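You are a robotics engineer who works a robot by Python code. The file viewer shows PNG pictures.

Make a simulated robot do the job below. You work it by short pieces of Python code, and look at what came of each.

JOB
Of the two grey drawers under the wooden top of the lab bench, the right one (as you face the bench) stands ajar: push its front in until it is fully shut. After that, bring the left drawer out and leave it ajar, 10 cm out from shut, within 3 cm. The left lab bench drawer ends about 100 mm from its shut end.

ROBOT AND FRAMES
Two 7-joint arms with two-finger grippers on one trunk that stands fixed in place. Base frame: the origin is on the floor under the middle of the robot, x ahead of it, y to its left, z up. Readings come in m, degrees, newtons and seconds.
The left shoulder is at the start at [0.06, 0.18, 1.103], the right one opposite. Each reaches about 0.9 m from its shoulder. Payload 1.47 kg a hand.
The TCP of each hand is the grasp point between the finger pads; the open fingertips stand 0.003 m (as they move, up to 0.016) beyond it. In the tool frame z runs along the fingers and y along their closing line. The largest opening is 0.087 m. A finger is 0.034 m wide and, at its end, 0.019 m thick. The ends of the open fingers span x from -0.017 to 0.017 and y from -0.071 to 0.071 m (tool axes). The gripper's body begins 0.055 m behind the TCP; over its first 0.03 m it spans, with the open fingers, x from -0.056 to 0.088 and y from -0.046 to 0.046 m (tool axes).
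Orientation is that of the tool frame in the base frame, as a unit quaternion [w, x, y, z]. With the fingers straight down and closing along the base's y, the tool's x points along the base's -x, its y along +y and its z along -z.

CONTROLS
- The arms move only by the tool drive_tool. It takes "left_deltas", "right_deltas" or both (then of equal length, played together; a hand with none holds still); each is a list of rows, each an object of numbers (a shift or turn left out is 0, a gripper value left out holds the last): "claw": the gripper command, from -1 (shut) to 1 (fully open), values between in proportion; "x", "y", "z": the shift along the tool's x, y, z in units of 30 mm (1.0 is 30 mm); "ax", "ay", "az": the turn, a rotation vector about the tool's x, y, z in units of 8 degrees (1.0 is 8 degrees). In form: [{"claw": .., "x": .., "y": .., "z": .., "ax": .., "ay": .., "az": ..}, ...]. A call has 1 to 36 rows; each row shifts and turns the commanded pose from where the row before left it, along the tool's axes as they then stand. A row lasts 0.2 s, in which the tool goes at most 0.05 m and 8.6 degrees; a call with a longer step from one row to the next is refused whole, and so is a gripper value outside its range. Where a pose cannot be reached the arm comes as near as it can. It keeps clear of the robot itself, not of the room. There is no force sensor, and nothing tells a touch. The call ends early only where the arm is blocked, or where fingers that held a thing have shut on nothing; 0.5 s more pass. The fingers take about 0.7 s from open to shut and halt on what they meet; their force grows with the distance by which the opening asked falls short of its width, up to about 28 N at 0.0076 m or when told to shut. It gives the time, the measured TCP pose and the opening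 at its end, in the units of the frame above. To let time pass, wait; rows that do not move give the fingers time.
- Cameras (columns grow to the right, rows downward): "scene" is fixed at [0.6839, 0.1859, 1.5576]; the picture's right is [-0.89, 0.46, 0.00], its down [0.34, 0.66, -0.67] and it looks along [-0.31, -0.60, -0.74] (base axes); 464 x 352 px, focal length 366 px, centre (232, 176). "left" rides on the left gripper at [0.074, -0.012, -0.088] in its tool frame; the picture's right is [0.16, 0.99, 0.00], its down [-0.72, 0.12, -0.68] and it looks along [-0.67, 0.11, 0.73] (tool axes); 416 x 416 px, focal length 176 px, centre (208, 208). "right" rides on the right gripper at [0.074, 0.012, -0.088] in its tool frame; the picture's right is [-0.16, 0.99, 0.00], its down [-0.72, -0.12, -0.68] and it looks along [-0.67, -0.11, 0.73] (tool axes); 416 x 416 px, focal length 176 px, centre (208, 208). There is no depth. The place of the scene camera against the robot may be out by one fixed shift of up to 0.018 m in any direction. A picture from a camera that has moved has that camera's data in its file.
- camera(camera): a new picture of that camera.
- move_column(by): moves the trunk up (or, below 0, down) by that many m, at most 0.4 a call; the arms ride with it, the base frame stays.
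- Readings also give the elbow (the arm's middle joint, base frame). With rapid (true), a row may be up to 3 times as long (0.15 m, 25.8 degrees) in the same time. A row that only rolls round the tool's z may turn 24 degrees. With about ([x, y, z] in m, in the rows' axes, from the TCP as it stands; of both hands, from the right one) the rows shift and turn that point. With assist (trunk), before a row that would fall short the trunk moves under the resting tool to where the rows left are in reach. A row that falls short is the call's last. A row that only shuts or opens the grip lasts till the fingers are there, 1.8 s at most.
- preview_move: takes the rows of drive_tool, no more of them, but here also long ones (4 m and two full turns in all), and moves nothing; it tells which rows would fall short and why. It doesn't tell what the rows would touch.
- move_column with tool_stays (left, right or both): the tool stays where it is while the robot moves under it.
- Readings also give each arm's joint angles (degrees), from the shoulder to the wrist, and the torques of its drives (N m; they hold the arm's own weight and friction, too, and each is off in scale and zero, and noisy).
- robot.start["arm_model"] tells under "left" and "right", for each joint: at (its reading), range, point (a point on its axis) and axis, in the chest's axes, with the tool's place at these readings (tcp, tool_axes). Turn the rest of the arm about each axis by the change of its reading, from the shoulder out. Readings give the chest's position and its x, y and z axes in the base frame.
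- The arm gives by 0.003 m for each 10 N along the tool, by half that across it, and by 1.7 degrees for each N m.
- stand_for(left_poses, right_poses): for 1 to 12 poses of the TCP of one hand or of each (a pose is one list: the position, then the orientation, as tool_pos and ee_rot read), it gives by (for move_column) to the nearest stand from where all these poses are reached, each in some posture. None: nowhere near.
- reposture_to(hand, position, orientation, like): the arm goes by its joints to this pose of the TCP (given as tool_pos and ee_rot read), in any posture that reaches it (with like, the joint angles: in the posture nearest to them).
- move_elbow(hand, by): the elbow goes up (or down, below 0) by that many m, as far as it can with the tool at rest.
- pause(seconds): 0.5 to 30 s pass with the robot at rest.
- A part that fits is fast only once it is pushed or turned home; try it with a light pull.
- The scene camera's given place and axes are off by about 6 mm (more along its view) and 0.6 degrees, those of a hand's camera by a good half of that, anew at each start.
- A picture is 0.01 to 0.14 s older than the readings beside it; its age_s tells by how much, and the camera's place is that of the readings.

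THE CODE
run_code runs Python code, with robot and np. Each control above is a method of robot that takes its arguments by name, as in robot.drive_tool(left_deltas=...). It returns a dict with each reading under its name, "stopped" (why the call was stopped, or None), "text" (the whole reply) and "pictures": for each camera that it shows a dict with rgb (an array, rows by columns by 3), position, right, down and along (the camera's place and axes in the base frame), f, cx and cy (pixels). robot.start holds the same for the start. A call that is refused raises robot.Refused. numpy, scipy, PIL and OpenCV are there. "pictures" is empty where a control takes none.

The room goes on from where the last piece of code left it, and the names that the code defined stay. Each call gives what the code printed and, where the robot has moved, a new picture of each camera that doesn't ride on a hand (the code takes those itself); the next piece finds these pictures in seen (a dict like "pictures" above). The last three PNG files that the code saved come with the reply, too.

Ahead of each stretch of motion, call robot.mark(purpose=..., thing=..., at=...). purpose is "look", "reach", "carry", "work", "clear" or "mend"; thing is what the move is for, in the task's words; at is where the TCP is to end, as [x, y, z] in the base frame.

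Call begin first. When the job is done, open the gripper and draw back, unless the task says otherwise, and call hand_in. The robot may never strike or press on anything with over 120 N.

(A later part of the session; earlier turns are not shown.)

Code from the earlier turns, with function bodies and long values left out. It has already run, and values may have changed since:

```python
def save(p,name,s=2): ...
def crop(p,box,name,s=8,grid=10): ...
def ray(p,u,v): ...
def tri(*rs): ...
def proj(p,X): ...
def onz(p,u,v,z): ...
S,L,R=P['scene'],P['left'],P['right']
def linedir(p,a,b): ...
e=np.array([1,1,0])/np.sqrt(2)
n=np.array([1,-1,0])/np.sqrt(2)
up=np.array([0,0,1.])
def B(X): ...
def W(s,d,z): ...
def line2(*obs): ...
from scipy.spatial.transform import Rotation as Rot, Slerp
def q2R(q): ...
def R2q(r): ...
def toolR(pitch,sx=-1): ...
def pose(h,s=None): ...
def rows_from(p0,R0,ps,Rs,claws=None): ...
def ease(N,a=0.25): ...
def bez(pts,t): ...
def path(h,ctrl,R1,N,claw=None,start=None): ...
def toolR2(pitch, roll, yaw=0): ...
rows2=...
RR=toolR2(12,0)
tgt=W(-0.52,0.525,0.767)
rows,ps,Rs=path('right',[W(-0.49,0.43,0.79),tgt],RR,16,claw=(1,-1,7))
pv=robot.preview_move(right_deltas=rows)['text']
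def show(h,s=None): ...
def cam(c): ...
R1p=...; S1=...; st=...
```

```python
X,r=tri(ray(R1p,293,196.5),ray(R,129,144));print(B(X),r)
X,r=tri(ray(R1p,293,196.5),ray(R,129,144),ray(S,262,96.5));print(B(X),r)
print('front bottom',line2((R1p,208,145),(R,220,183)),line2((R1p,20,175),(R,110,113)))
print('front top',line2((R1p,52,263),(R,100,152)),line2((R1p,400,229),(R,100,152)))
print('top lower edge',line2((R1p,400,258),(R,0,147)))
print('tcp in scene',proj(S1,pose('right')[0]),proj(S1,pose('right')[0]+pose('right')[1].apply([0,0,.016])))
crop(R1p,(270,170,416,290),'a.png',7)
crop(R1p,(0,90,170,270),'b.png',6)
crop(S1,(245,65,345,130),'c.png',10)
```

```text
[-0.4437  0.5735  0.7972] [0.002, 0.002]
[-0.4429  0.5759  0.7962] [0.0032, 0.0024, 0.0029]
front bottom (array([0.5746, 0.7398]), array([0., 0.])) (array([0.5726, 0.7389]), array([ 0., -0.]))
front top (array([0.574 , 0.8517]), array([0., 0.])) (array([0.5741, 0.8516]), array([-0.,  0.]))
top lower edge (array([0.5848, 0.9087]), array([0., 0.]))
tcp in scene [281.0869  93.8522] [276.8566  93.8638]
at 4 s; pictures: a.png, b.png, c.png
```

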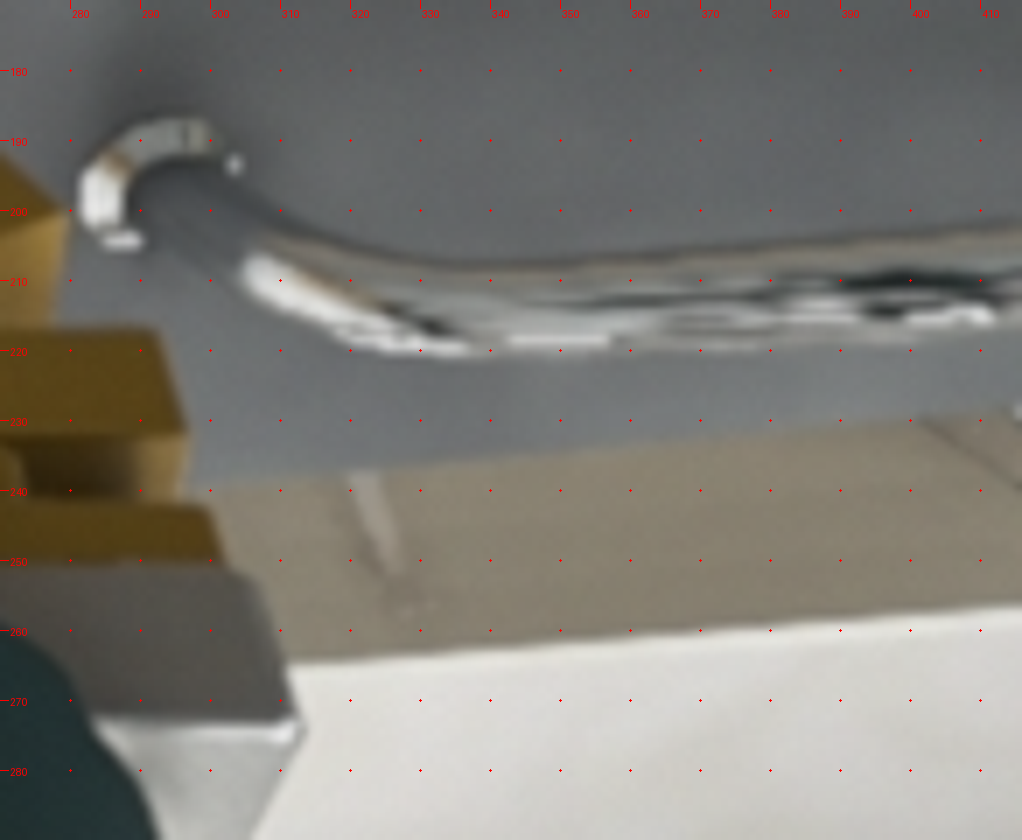

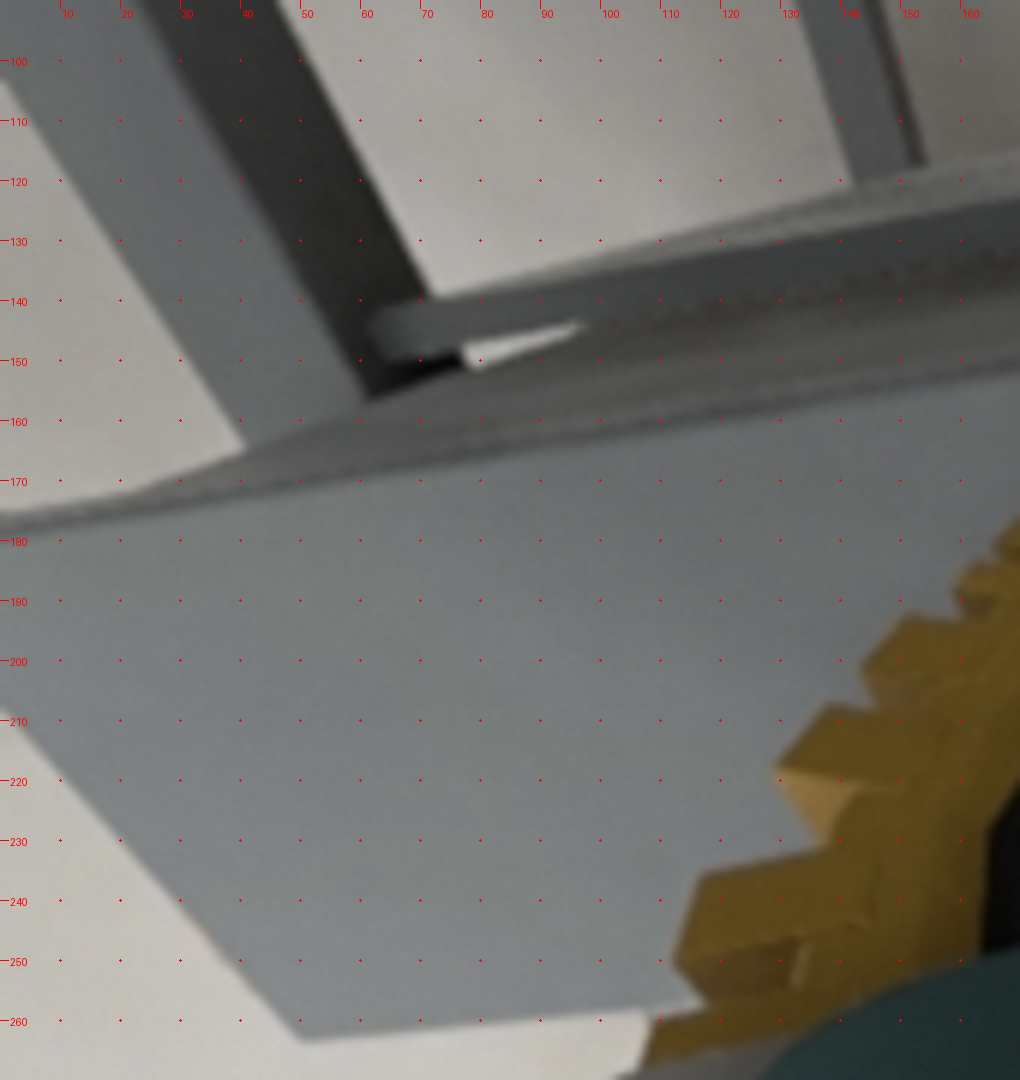

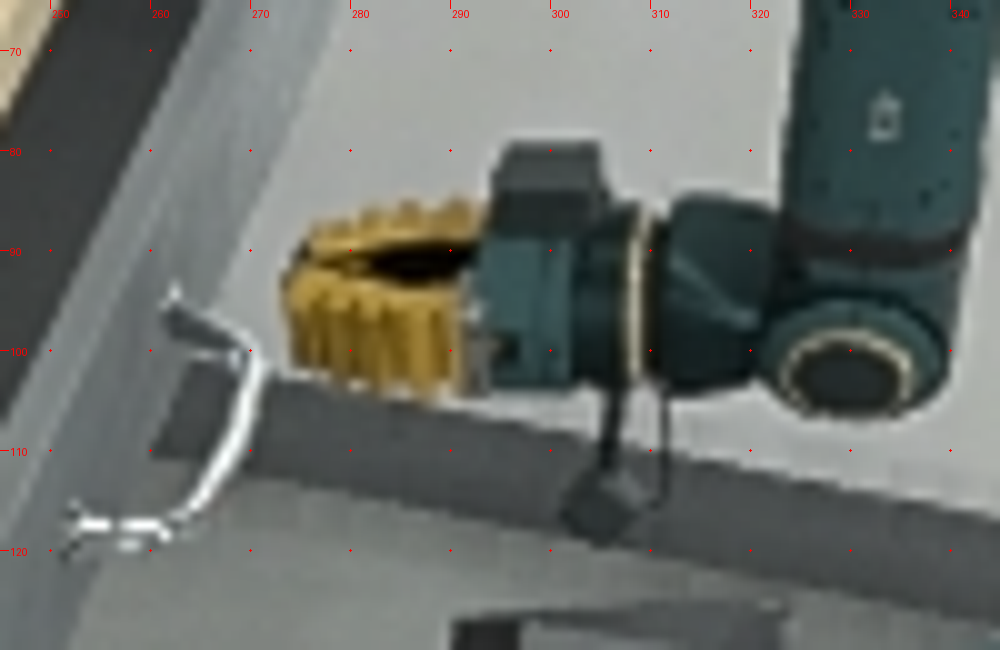

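```python
def straight(h,tgt,R1,fr,start=None):
    p0,R0=start or pose(h); sl=Slerp([0,1],Rot.concatenate([R0,R1])); c=np.cumsum(fr); c=np.clip(c/c[-1],0,1)
    return rows_from(p0,R0,[p0+(tgt-p0)*t for t in c],[sl(t) for t in c])
tgt=W(-0.52,0.676,0.767)
rows=straight('right',tgt,RR,[6,10,11,11,12,14,14,14,14,13,11,8,5,4,3,2])
pv=robot.preview_move(right_deltas=rows)['text'];print(pv)
if 'every row' in pv:
    robot.mark(purpose='work',thing='push the right drawer shut',at=[float(v) for v in tgt])
    st=robot.drive_tool(right_deltas=rows); show('right')
    R2p=cam('right'); save(R2p,'a.png'); S2=cam('scene'); save(S2,'b.png',3)
```

```text
every row is in reach
t 7.0 stopped None right B [-0.5184  0.6745  0.7673] z [ 0.0003  0.9786 -0.2058] gap 0.0 
 q [97.4, 64.9, -0.8, 71.1, 121.7, 66.8, -157.5] 
 tau [0.59, -34.01, 1.04, -6.68, 1.24, 1.59, 0.11] elbow [-0.3722  0.3977  1.1007] chest [0.0304, 0.001, 1.1023]
at 7 s; pictures: scene, a.png, b.png
```

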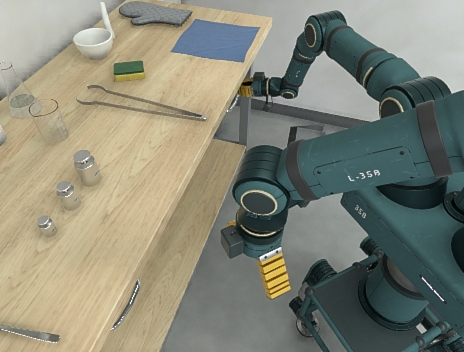

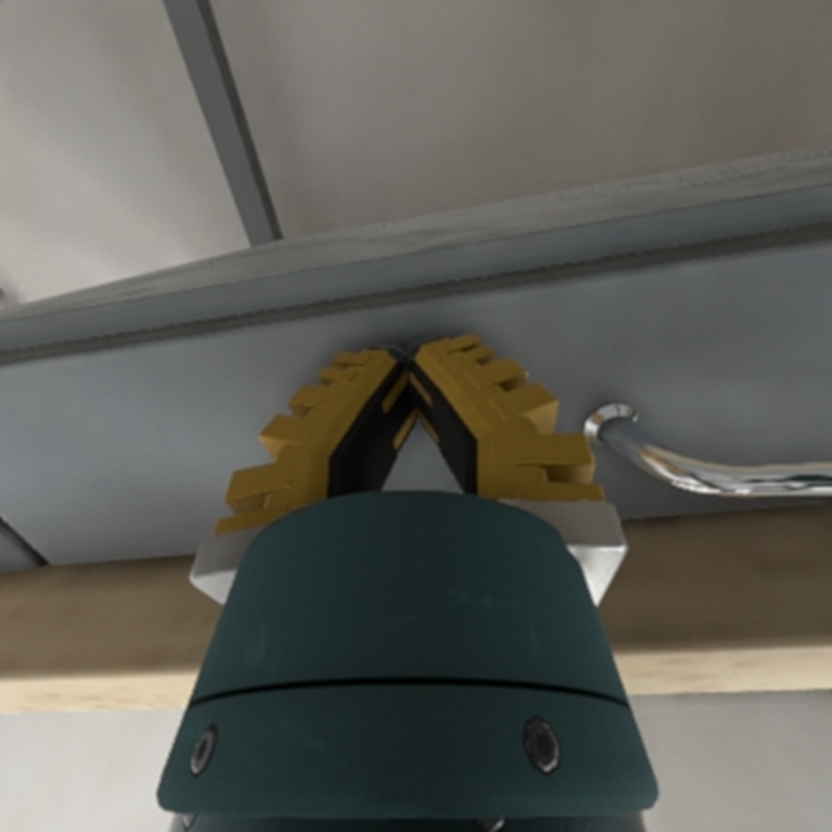

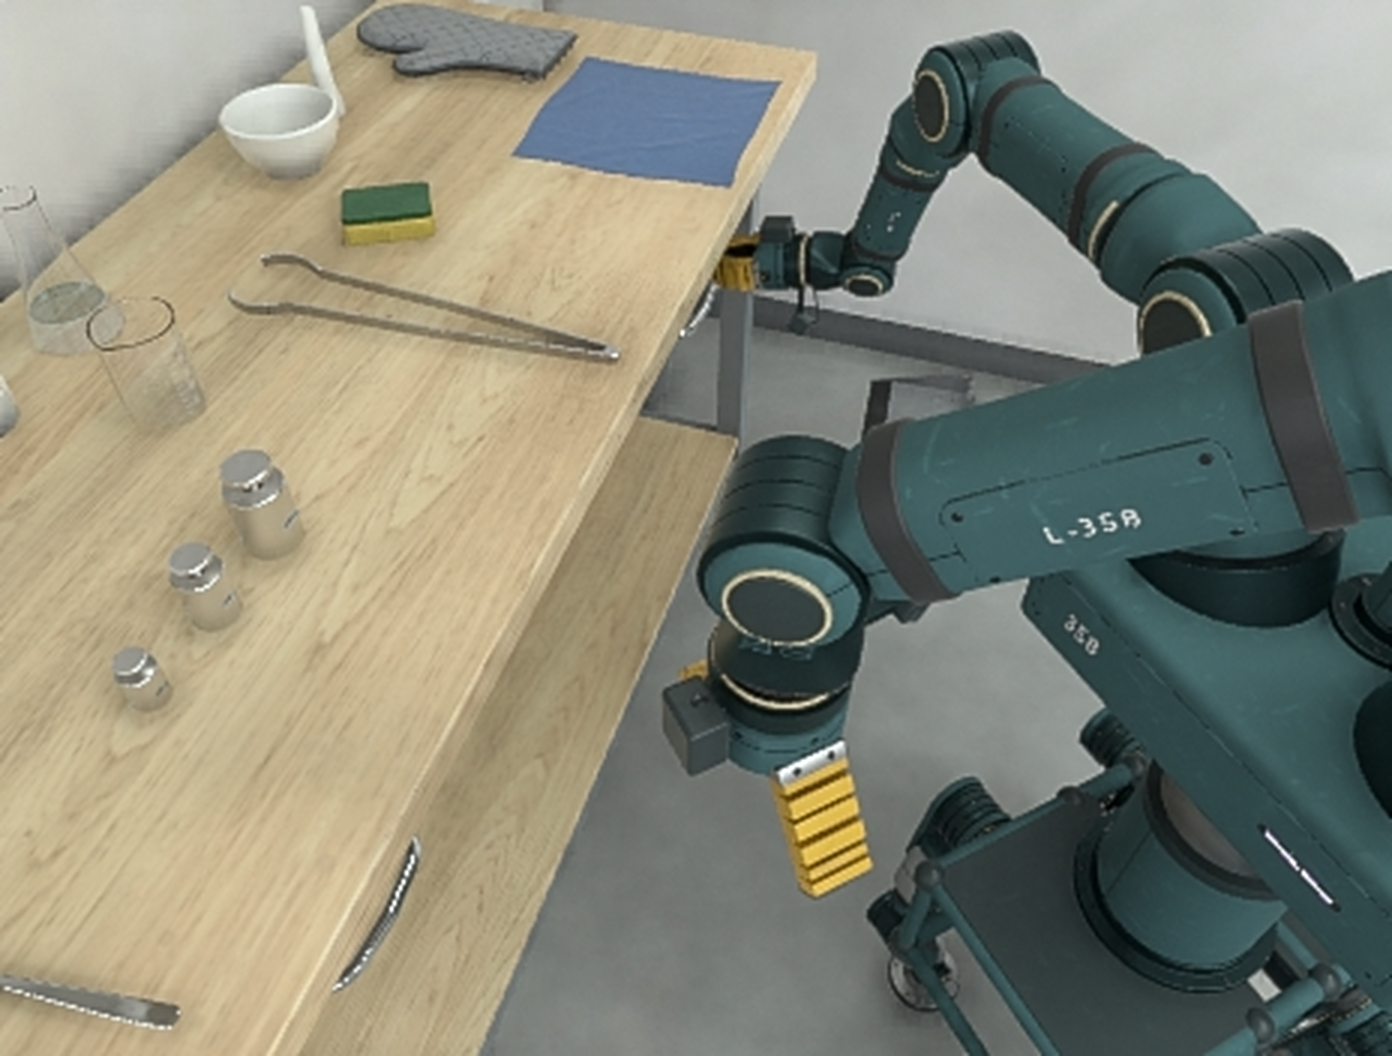

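```python
print('foot',B(onz(R2p,305.5,211.5,.7972)),B(onz(R1p,293,196.5,.7972)))
crop(R2p,(0,130,110,370),'a.png',5)
crop(R2p,(280,60,416,280),'b.png',5)
crop(S2,(215,70,265,125),'c.png',16)
```

```text
foot [-0.4471  0.6925  0.7972] [-0.446   0.573   0.7972]
at 7 s; pictures: a.png, b.png, c.png
```

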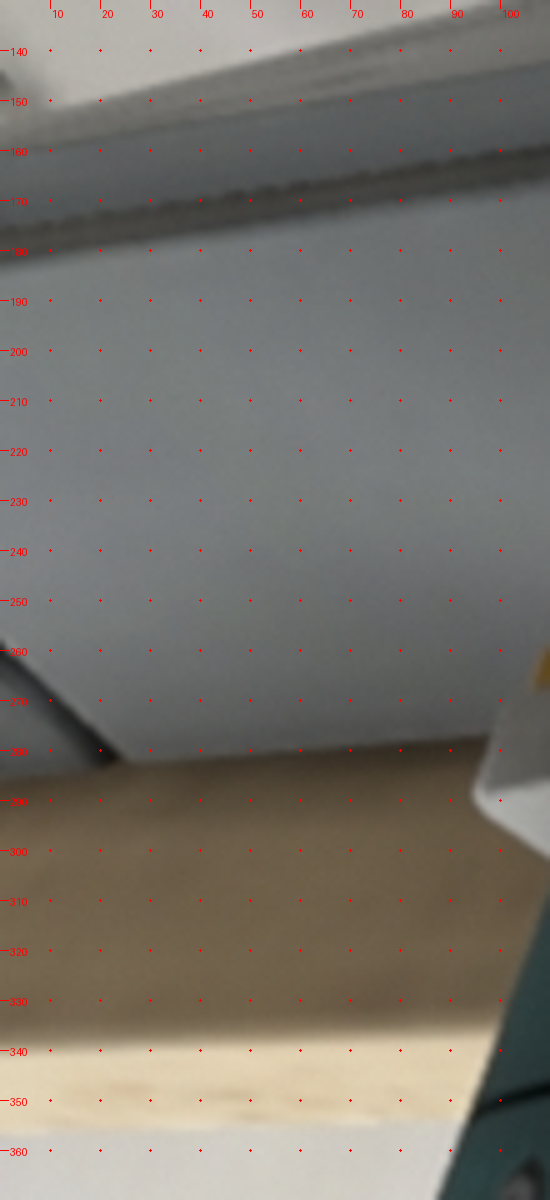

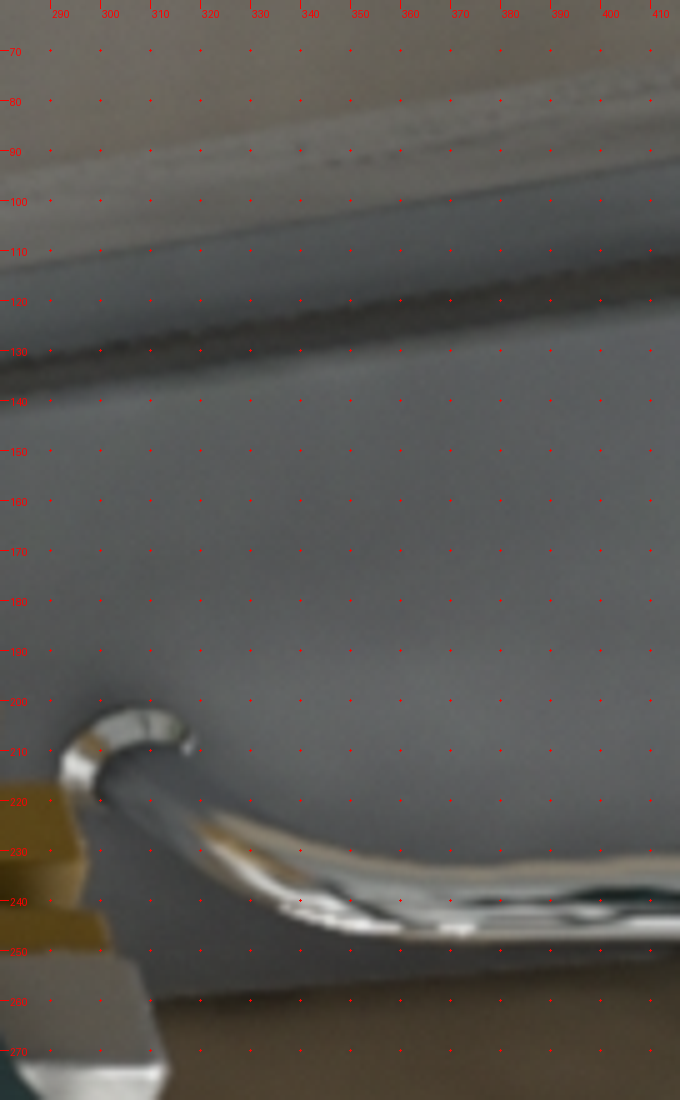

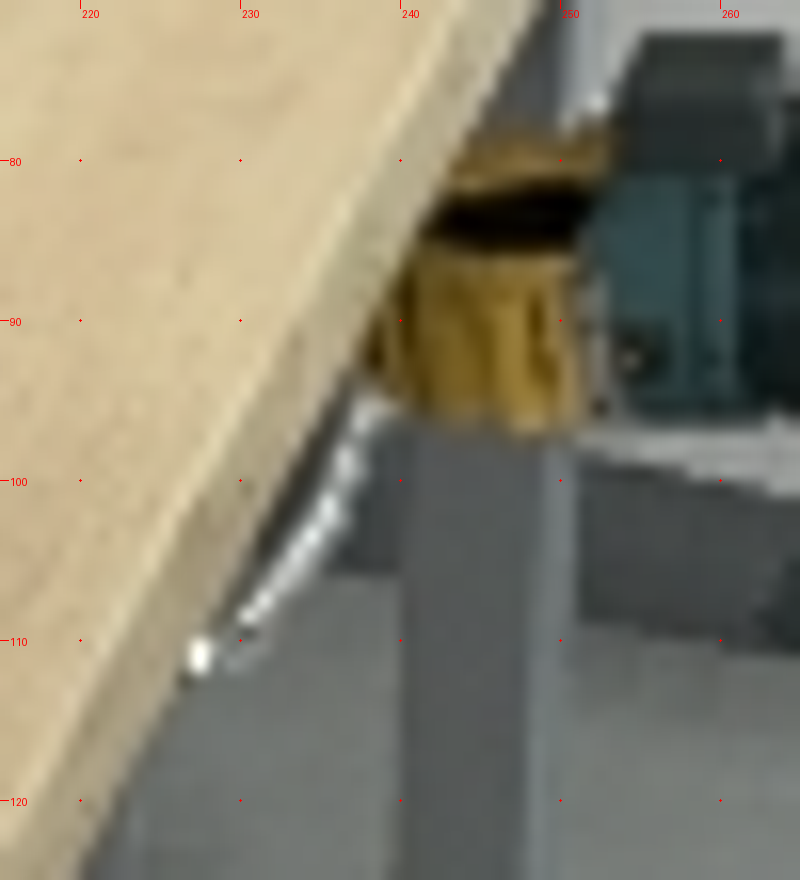

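```python
tgt=W(-0.52,0.680,0.767)
rows=straight('right',tgt,RR,[1,1],start=(W(-0.52,0.676,0.767),RR))
robot.mark(purpose='work',thing='press the right drawer fully shut',at=[float(v) for v in tgt])
st=robot.drive_tool(right_deltas=rows); show('right')
R3p=cam('right'); save(R3p,'a.png')
crop(R3p,(0,130,110,370),'b.png',5)
import cv2
def shift(pa,pb,box,m=6):
    a=cv2.cvtColor(pa['rgb'],cv2.COLOR_RGB2GRAY).astype(np.float32);b=cv2.cvtColor(pb['rgb'],cv2.COLOR_RGB2GRAY).astype(np.float32)
    k=8;t=cv2.resize(a[box[1]:box[3],box[0]:box[2]],None,fx=k,fy=k,interpolation=cv2.INTER_CUBIC)
    w=cv2.resize(b[box[1]-m:box[3]+m,box[0]-m:box[2]+m],None,fx=k,fy=k,interpolation=cv2.INTER_CUBIC)
    r=cv2.matchTemplate(w,t,cv2.TM_CCOEFF_NORMED);_,mx,_,loc=cv2.minMaxLoc(r);return np.array(loc)/k-m,mx
def edge(p,u0,u1,v0,v1):
    g=p['rgb'].astype(float).mean(2)[v0:v1,u0:u1].mean(1); d=np.abs(np.diff(g)); i=d.argmax(); lo,hi=max(0,i-3),i+4
    return v0+1+(d[lo:hi]*np.arange(len(d))[lo:hi]).sum()/d[lo:hi].sum()
print('foot shift',shift(R2p,R3p,(298,196,335,235)))
print('top edge',[ (edge(p,20,30,328,348),edge(p,380,390,315,335)) for p in (R2p,R3p)])
```

```text
t 7.6 stopped None right B [-0.5185  0.6751  0.7672] z [-0.0016  0.979  -0.204 ] gap 0.0 
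 q [97.4, 65.1, -0.7, 70.7, 121.8, 66.8, -157.4] 
 tau [-2.24, -36.99, 2.58, -9.14, 1.61, 1.32, 0.18] elbow [-0.3726  0.3959  1.0977] chest [0.0298, 0.0006, 1.1036]
foot shift (array([0.375, 0.625]), 0.9834662675857544)
top edge [(np.float64(338.77030241250424), np.float64(323.8816592110614)), (np.float64(339.2089700996678), np.float64(324.6762402088773))]
at 8 s; pictures: scene, a.png, b.png
```

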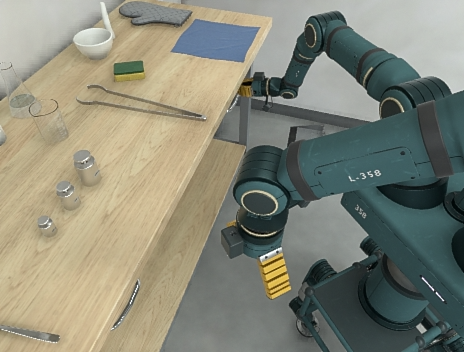

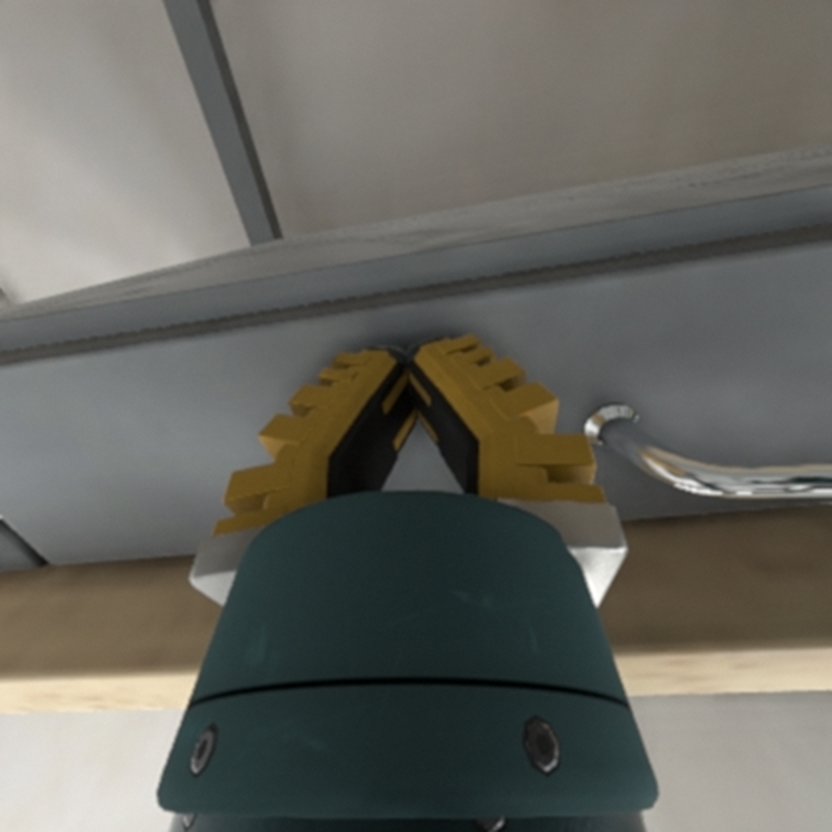

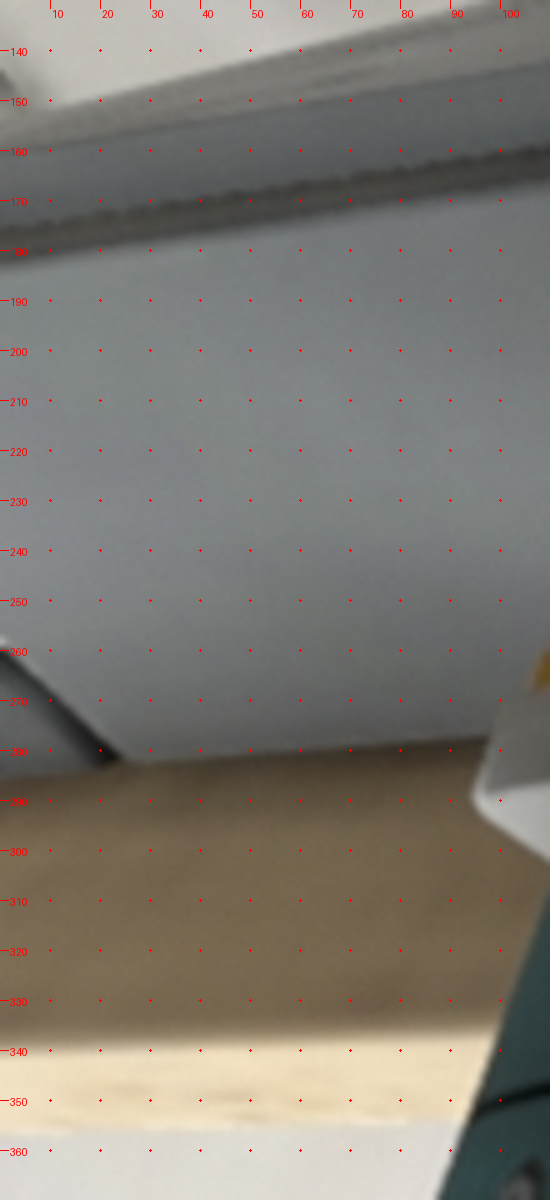

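```python
tgt=W(-0.52,0.53,0.785)
rows=straight('right',tgt,RR,[6,14,22,26,26,24,18,10,4],start=(W(-0.52,0.680,0.767),RR))
for i,c in zip(range(4,9),(-0.5,0,0.5,1,1)): rows[i]['claw']=c
print(robot.preview_move(right_deltas=rows)['text'])
robot.mark(purpose='clear',thing='right drawer, now shut',at=[float(v) for v in tgt])
st=robot.drive_tool(right_deltas=rows); show('right')
R4p=cam('right'); save(R4p,'a.png'); S4=cam('scene')
print('top lower edge',line2((R2p,25,338.8),(R,0,147)),line2((R2p,385,323.9),(R,0,147)))
print('top upper edge',line2((R2p,25,355.5),(R,30,182)))
print('bar',B(onz(R2p,410,239.5,.7972)),B(onz(R2p,410,231,.7972)),B(onz(R2p,410,248,.7972)))
for roll in(-90,90):
  for pitch in (0,6):
    RL=toolR2(pitch,roll)
    rl,pl,Rl=path('left',[W(0.376,0.42,0.81),W(0.376,0.59,0.797)],RL,22)
    rl2,_,_=path('left',[W(0.376,0.665,0.797)],RL,6,start=(pl[-1],Rl[-1]))
    print(roll,pitch,np.degrees((pose('left')[1].inv()*RL).magnitude()),robot.preview_move(left_deltas=rl+rl2)['text'])
```

```text
every row is in reach
t 9.7 stopped None right B [-0.5198  0.5321  0.7855] z [ 0.0003  0.9786 -0.2058] gap 0.0868 
 q [106.8, 58.8, -4.8, 91.1, 116.8, 82.4, -165.4] 
 tau [3.3, -29.77, -0.47, -3.27, 0.47, 1.92, 0.15] elbow [-0.4007  0.3433  1.1449] chest [0.0299, -0.0004, 1.104]
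top lower edge (array([0.6387, 0.8585]), array([ 0., -0.])) (array([0.6388, 0.8584]), array([0., 0.]))
top upper edge (array([0.6395, 0.8924]), array([ 0., -0.]))
bar [-0.4064  0.654   0.7972] [-0.4006  0.6608  0.7972] [-0.4117  0.6478  0.7972]
-90 0 98.42105811814942 every row is in reach
-90 6 93.28059965158499 every row is in reach
90 0 148.60028519008097 every row is in reach
90 6 146.95531529625282 every row is in reach
at 10 s; pictures: scene, a.png
```

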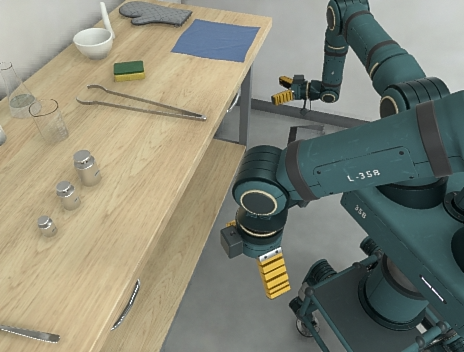

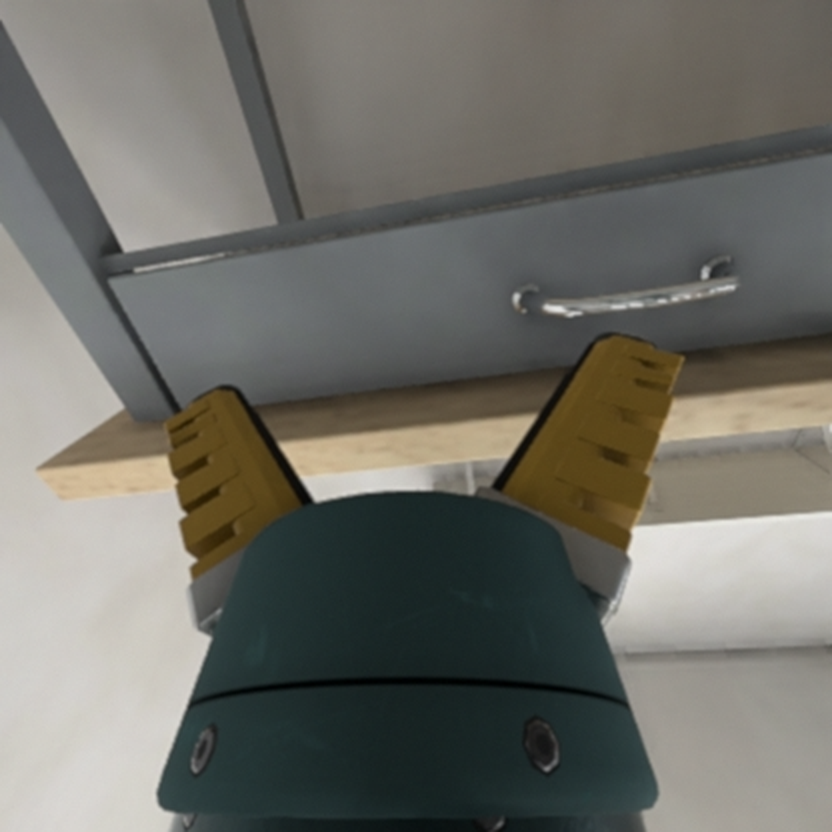

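```python
RL=toolR2(2,-90)
tgt=W(0.376,0.595,0.798)
rl,pl,Rl=path('left',[W(0.376,0.44,0.80),tgt],RL,18,claw=(1,-0.22,12))
pv=robot.preview_move(left_deltas=rl)['text'];print(pv)
if 'every row' in pv:
    robot.mark(purpose='reach',thing='handle of the left drawer',at=[float(v) for v in tgt])
    st=robot.drive_tool(left_deltas=rl); show('left')
    L1=cam('left'); save(L1,'a.png'); S5=cam('scene'); save(S5,'b.png',3)
```

```text
every row is in reach
t 13.6 stopped None left B [0.3748 0.5957 0.7969] z [ 0.0013  0.9994 -0.0342] gap 0.0356 
 q [23.4, 106.7, 51.5, 72.8, -64.9, -28.3, 50.6] 
 tau [-6.2, -18.47, 8.93, 1.74, -0.1, -1.42, 0.06] elbow [0.4435 0.1042 0.9475] chest [0.0294, -0.0005, 1.1028]
at 14 s; pictures: scene, a.png, b.png
```

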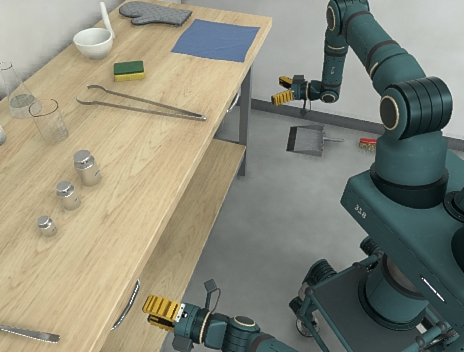

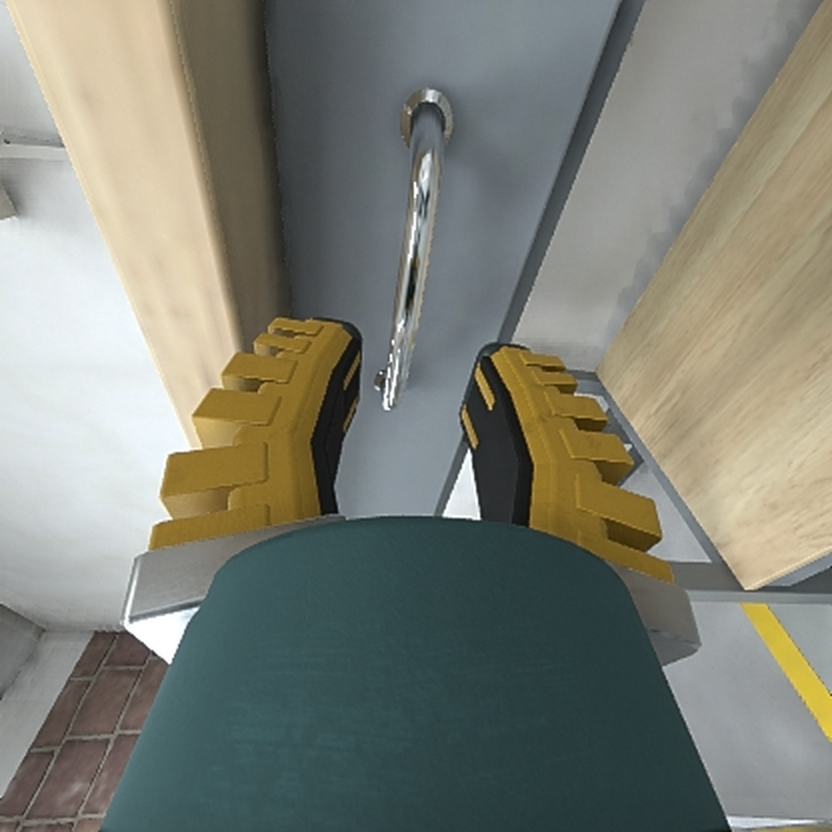

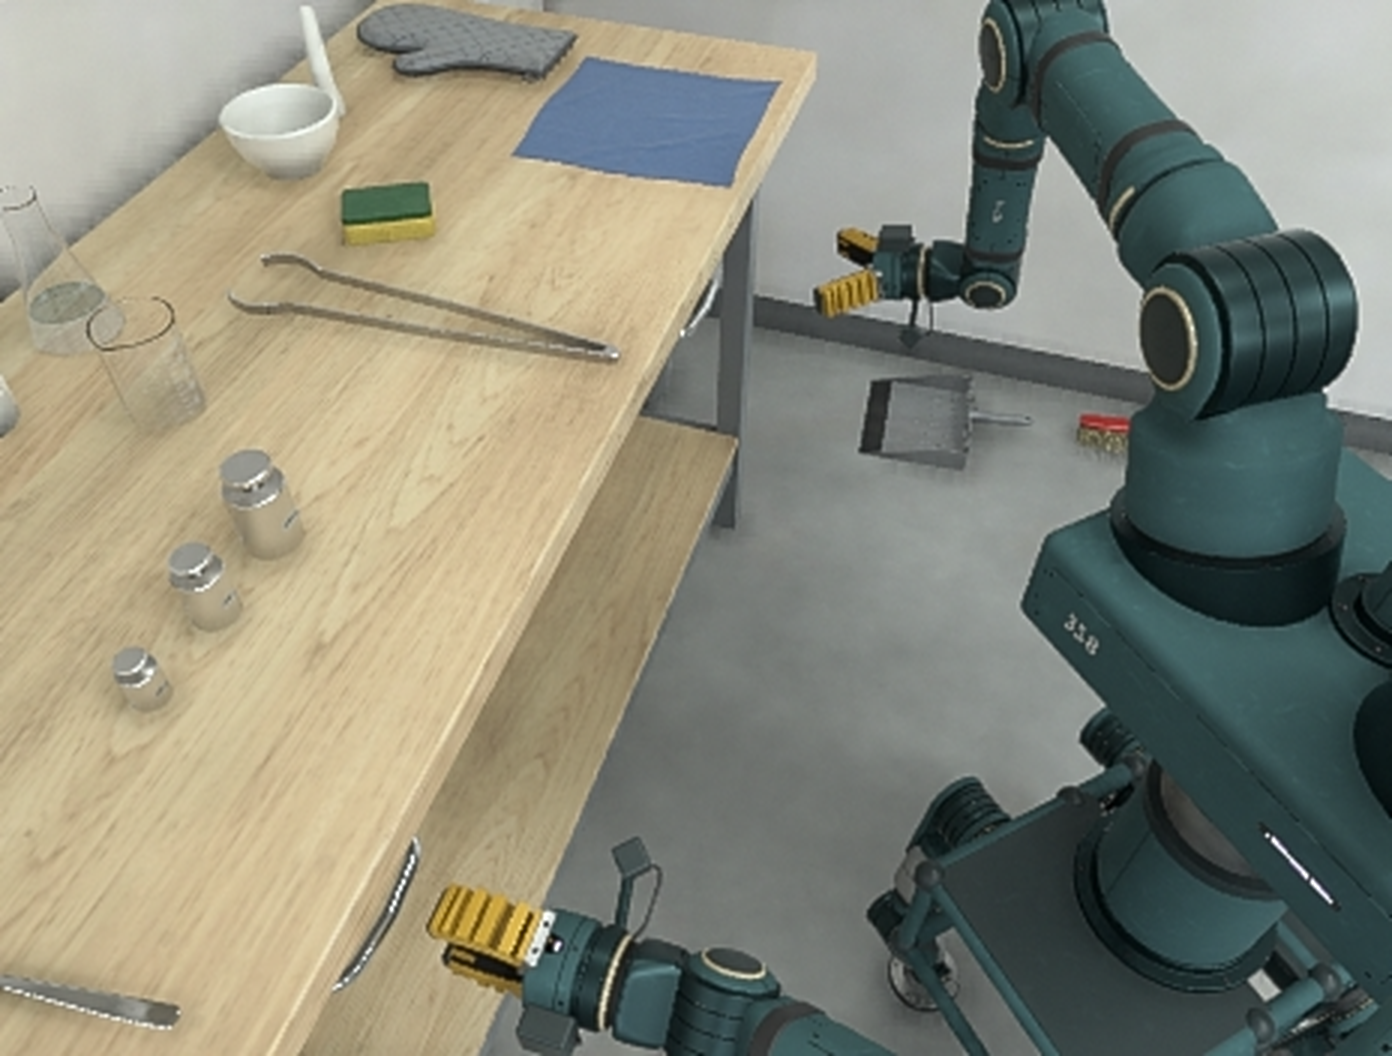

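```python
def ond(p,u,v,dd):
    o,d=ray(p,u,v);return B(o+d*(dd-o@n)/(d@n))
print('feet',ond(L1,213.5,59,.693),ond(L1,192,191,.693))
X,r=tri(ray(L1,192,191),ray(L,145,219.5));print(B(X),r)
print('bar',ond(L1,207,130,.653),ond(L1,203,160,.652),ond(L1,199,185,.654))
print('bar line',line2((L1,203,160),(L,135,196)))
print('top lower edge',line2((L1,103,100),(L,20,137)), ond(L1,103,100,.639))
print('front/top junction',ond(L1,140,100,.693),'bottom',ond(L1,275,100,.693))
```

```text
feet [0.3078 0.693  0.8003] [0.4432 0.693  0.8042]
[0.4425 0.6932 0.8044] [0.0007, 0.0007]
bar [0.3498 0.653  0.8001] [0.3756 0.652  0.7997] [0.4046 0.654  0.7996]
bar line (array([0.6543, 0.7995]), array([-0., -0.]))
top lower edge (array([0.6368, 0.869 ]), array([-0.,  0.])) [0.3367 0.639  0.8699]
front/top junction [0.3464 0.693  0.8611] bottom [0.3273 0.693  0.7387]
at 14 s; pictures: none, as the robot has not moved
```

```python
G=W(0.375,0.655,0.7995)
rows=straight('left',G,RL,[7,13,15,13,8,4],start=(W(0.376,0.595,0.798),RL))
rows.append({'claw':-1.0})
pv=robot.preview_move(left_deltas=rows)['text'];print(pv)
if 'every row' in pv:
    robot.mark(purpose='reach',thing='handle of the left drawer',at=[float(v) for v in G])
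    st=robot.drive_tool(left_deltas=rows); show('left')
    L2=cam('left'); save(L2,'a.png'); S6=cam('scene'); crop(S6,(90,250,260,352),'b.png',6)
    g0=B(pose('left')[0])
```

```text
every row is in reach
t 15.8 stopped None left B [0.3745 0.6565 0.7985] z [ 0.0013  0.9994 -0.0342] gap 0.0056 
 q [10.8, 108.8, 50.9, 54.4, -72.4, -26.8, 67.1] 
 tau [-6.38, -20.72, 7.5, 0.92, -0.23, -1.84, 0.1] elbow [0.3982 0.1636 0.9615] chest [0.03, -0.0016, 1.1031]
at 16 s; pictures: scene, a.png, b.png
```

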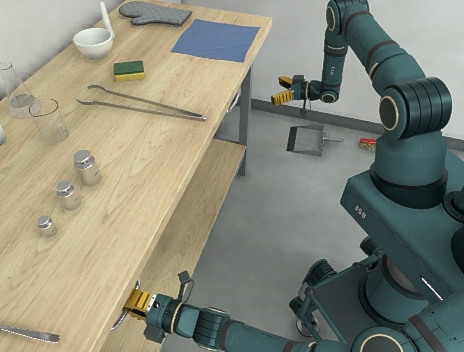

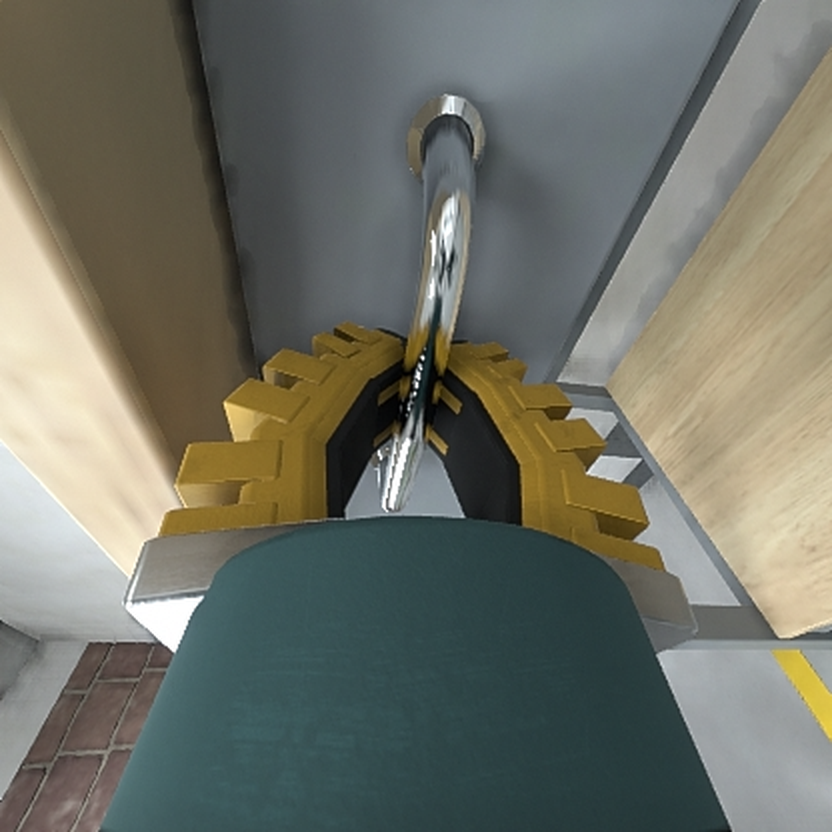

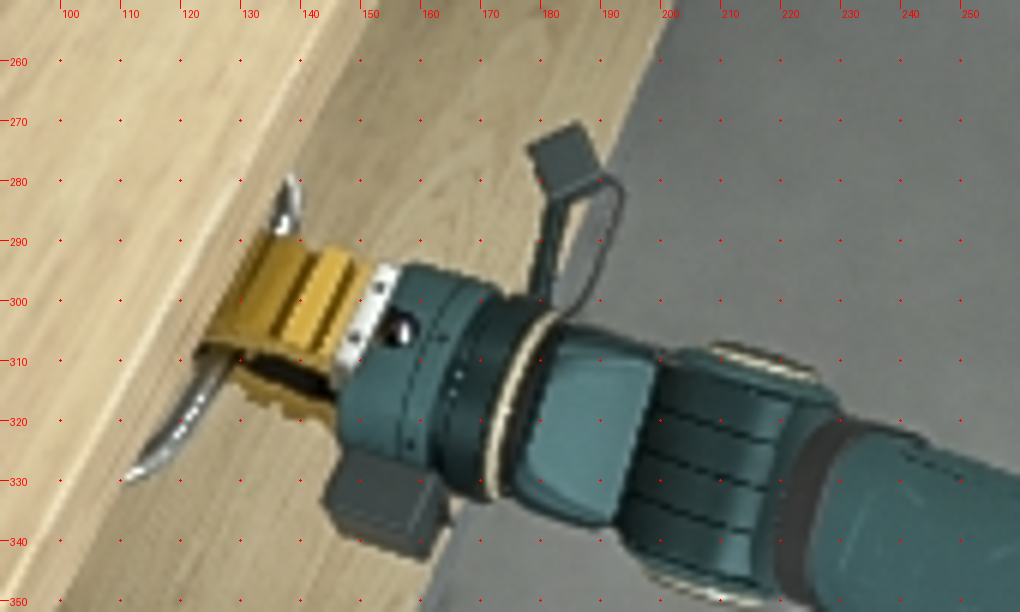

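```python
G2=G-n*0.102
rows=straight('left',G2,RL,[2,4,7,10,12,12,12,12,11,9,6,3,2],start=(G,RL))
pv=robot.preview_move(left_deltas=rows)['text'];print(pv)
if 'every row' in pv:
    robot.mark(purpose='work',thing='pull the left drawer 10 cm out',at=[float(v) for v in G2])
    st=robot.drive_tool(left_deltas=rows); show('left')
    L3=cam('left'); save(L3,'a.png'); S7=cam('scene'); save(S7,'b.png',3)
    print('moved',B(pose('left')[0])-g0,'foot shift',shift(L2,L3,(198,42,248,100)))
```

```text
every row is in reach
t 18.7 stopped None left B [0.3746 0.5535 0.7986] z [ 0.0013  0.9994 -0.0342] gap 0.0018 
 q [27.3, 101.3, 45.7, 83.2, -60.0, -34.1, 47.6] 
 tau [-6.84, -20.5, 12.08, 2.58, -0.74, -2.8, 0.12] elbow [0.4687 0.0762 0.9633] chest [0.0301, -0.0013, 1.1031]
moved [ 0.0001 -0.103   0.0001] foot shift (array([ 0.375, -1.5  ]), 0.6560186147689819)
at 19 s; pictures: scene, a.png, b.png
```

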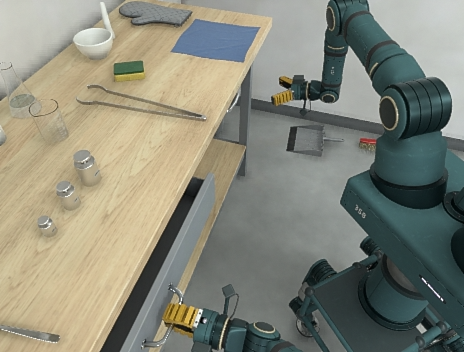

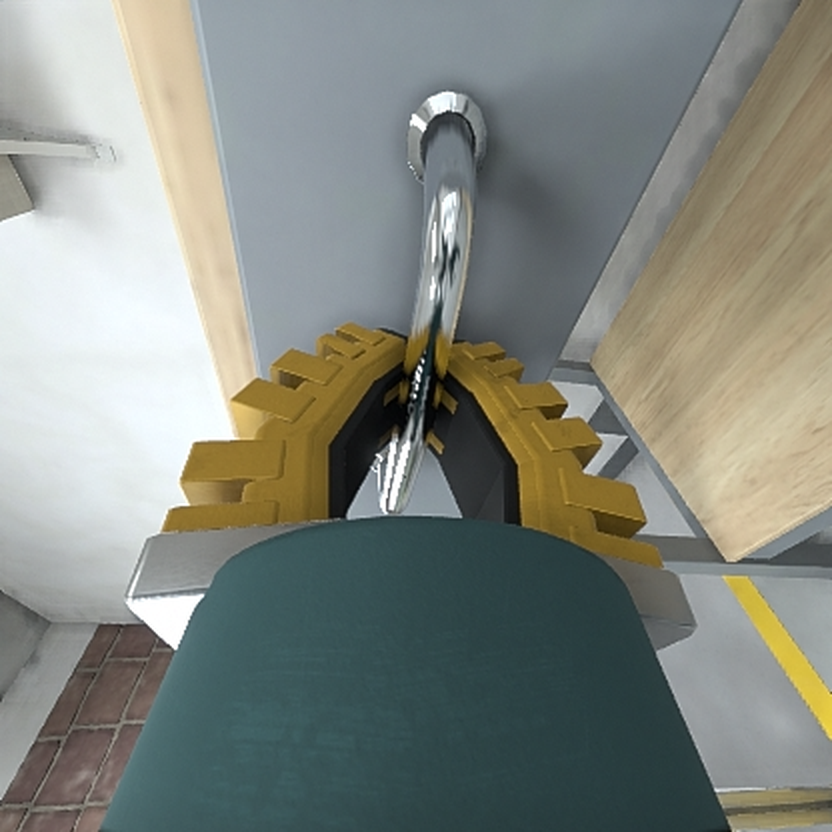

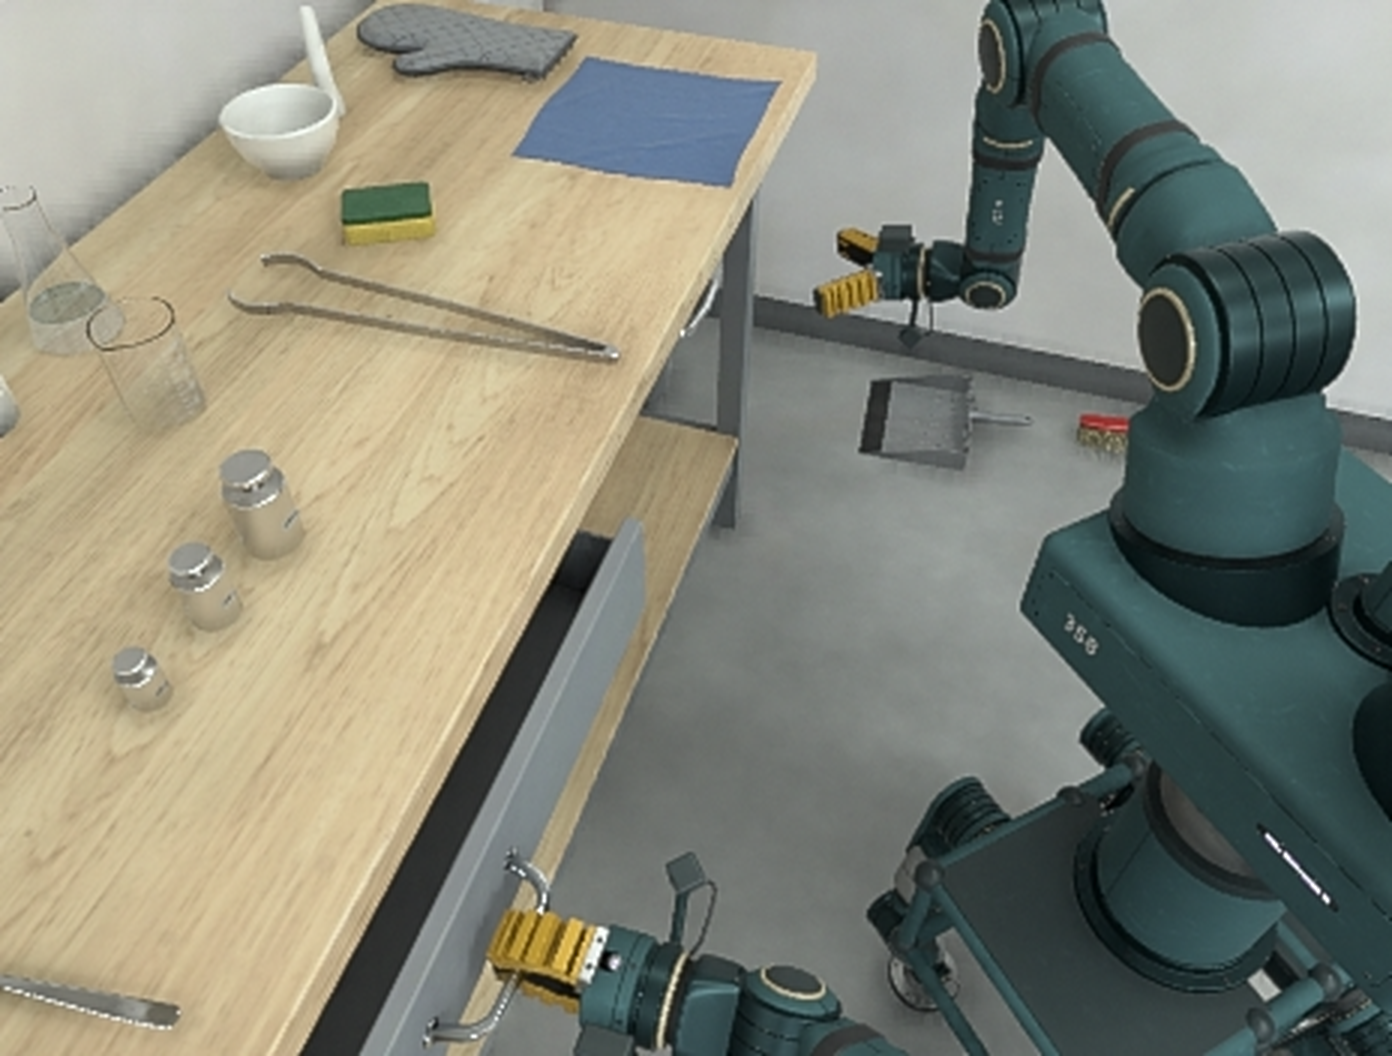

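```python
G3=G2-n*0.10
rows=[{'claw':1.0}]+straight('left',G3,RL,[7,16,22,22,18,11,4],start=(G2,RL))
pv=robot.preview_move(left_deltas=rows)['text'];print(pv)
if 'every row' in pv:
    robot.mark(purpose='clear',thing='handle of the left drawer',at=[float(v) for v in G3])
    st=robot.drive_tool(left_deltas=rows); show('left')
    L4=cam('left'); save(L4,'a.png'); S8=cam('scene'); save(S8,'b.png',3); R5p=cam('right'); save(R5p,'c.png')
    print('right handle shift',shift(R4p,R5p,(250,120,375,165)),'leg',shift(R4p,R5p,(30,110,90,170)))
    print('expected feet px at 0.10 out',2*proj(L4,W(.3078,.593,.8003)),2*proj(L4,W(.4432,.593,.8042)))
```

```text
every row is in reach
t 21.4 stopped None left B [0.3746 0.4528 0.7988] z [ 0.0008  0.9996 -0.0291] gap 0.0872 
 q [40.4, 95.6, 41.0, 102.0, -60.7, -39.3, 41.4] 
 tau [-4.82, -14.1, 8.44, 2.35, -0.5, -1.09, 0.18] elbow [ 0.5025 -0.0074  0.971 ] chest [0.0295, -0.0011, 1.103]
right handle shift (array([-0.25 ,  0.375]), 0.9354618787765503) leg (array([0.   , 0.375]), 0.9967580437660217)
expected feet px at 0.10 out [426.9454 113.245 ] [389.1763 348.2411]
at 21 s; pictures: scene, a.png, b.png, c.png
```

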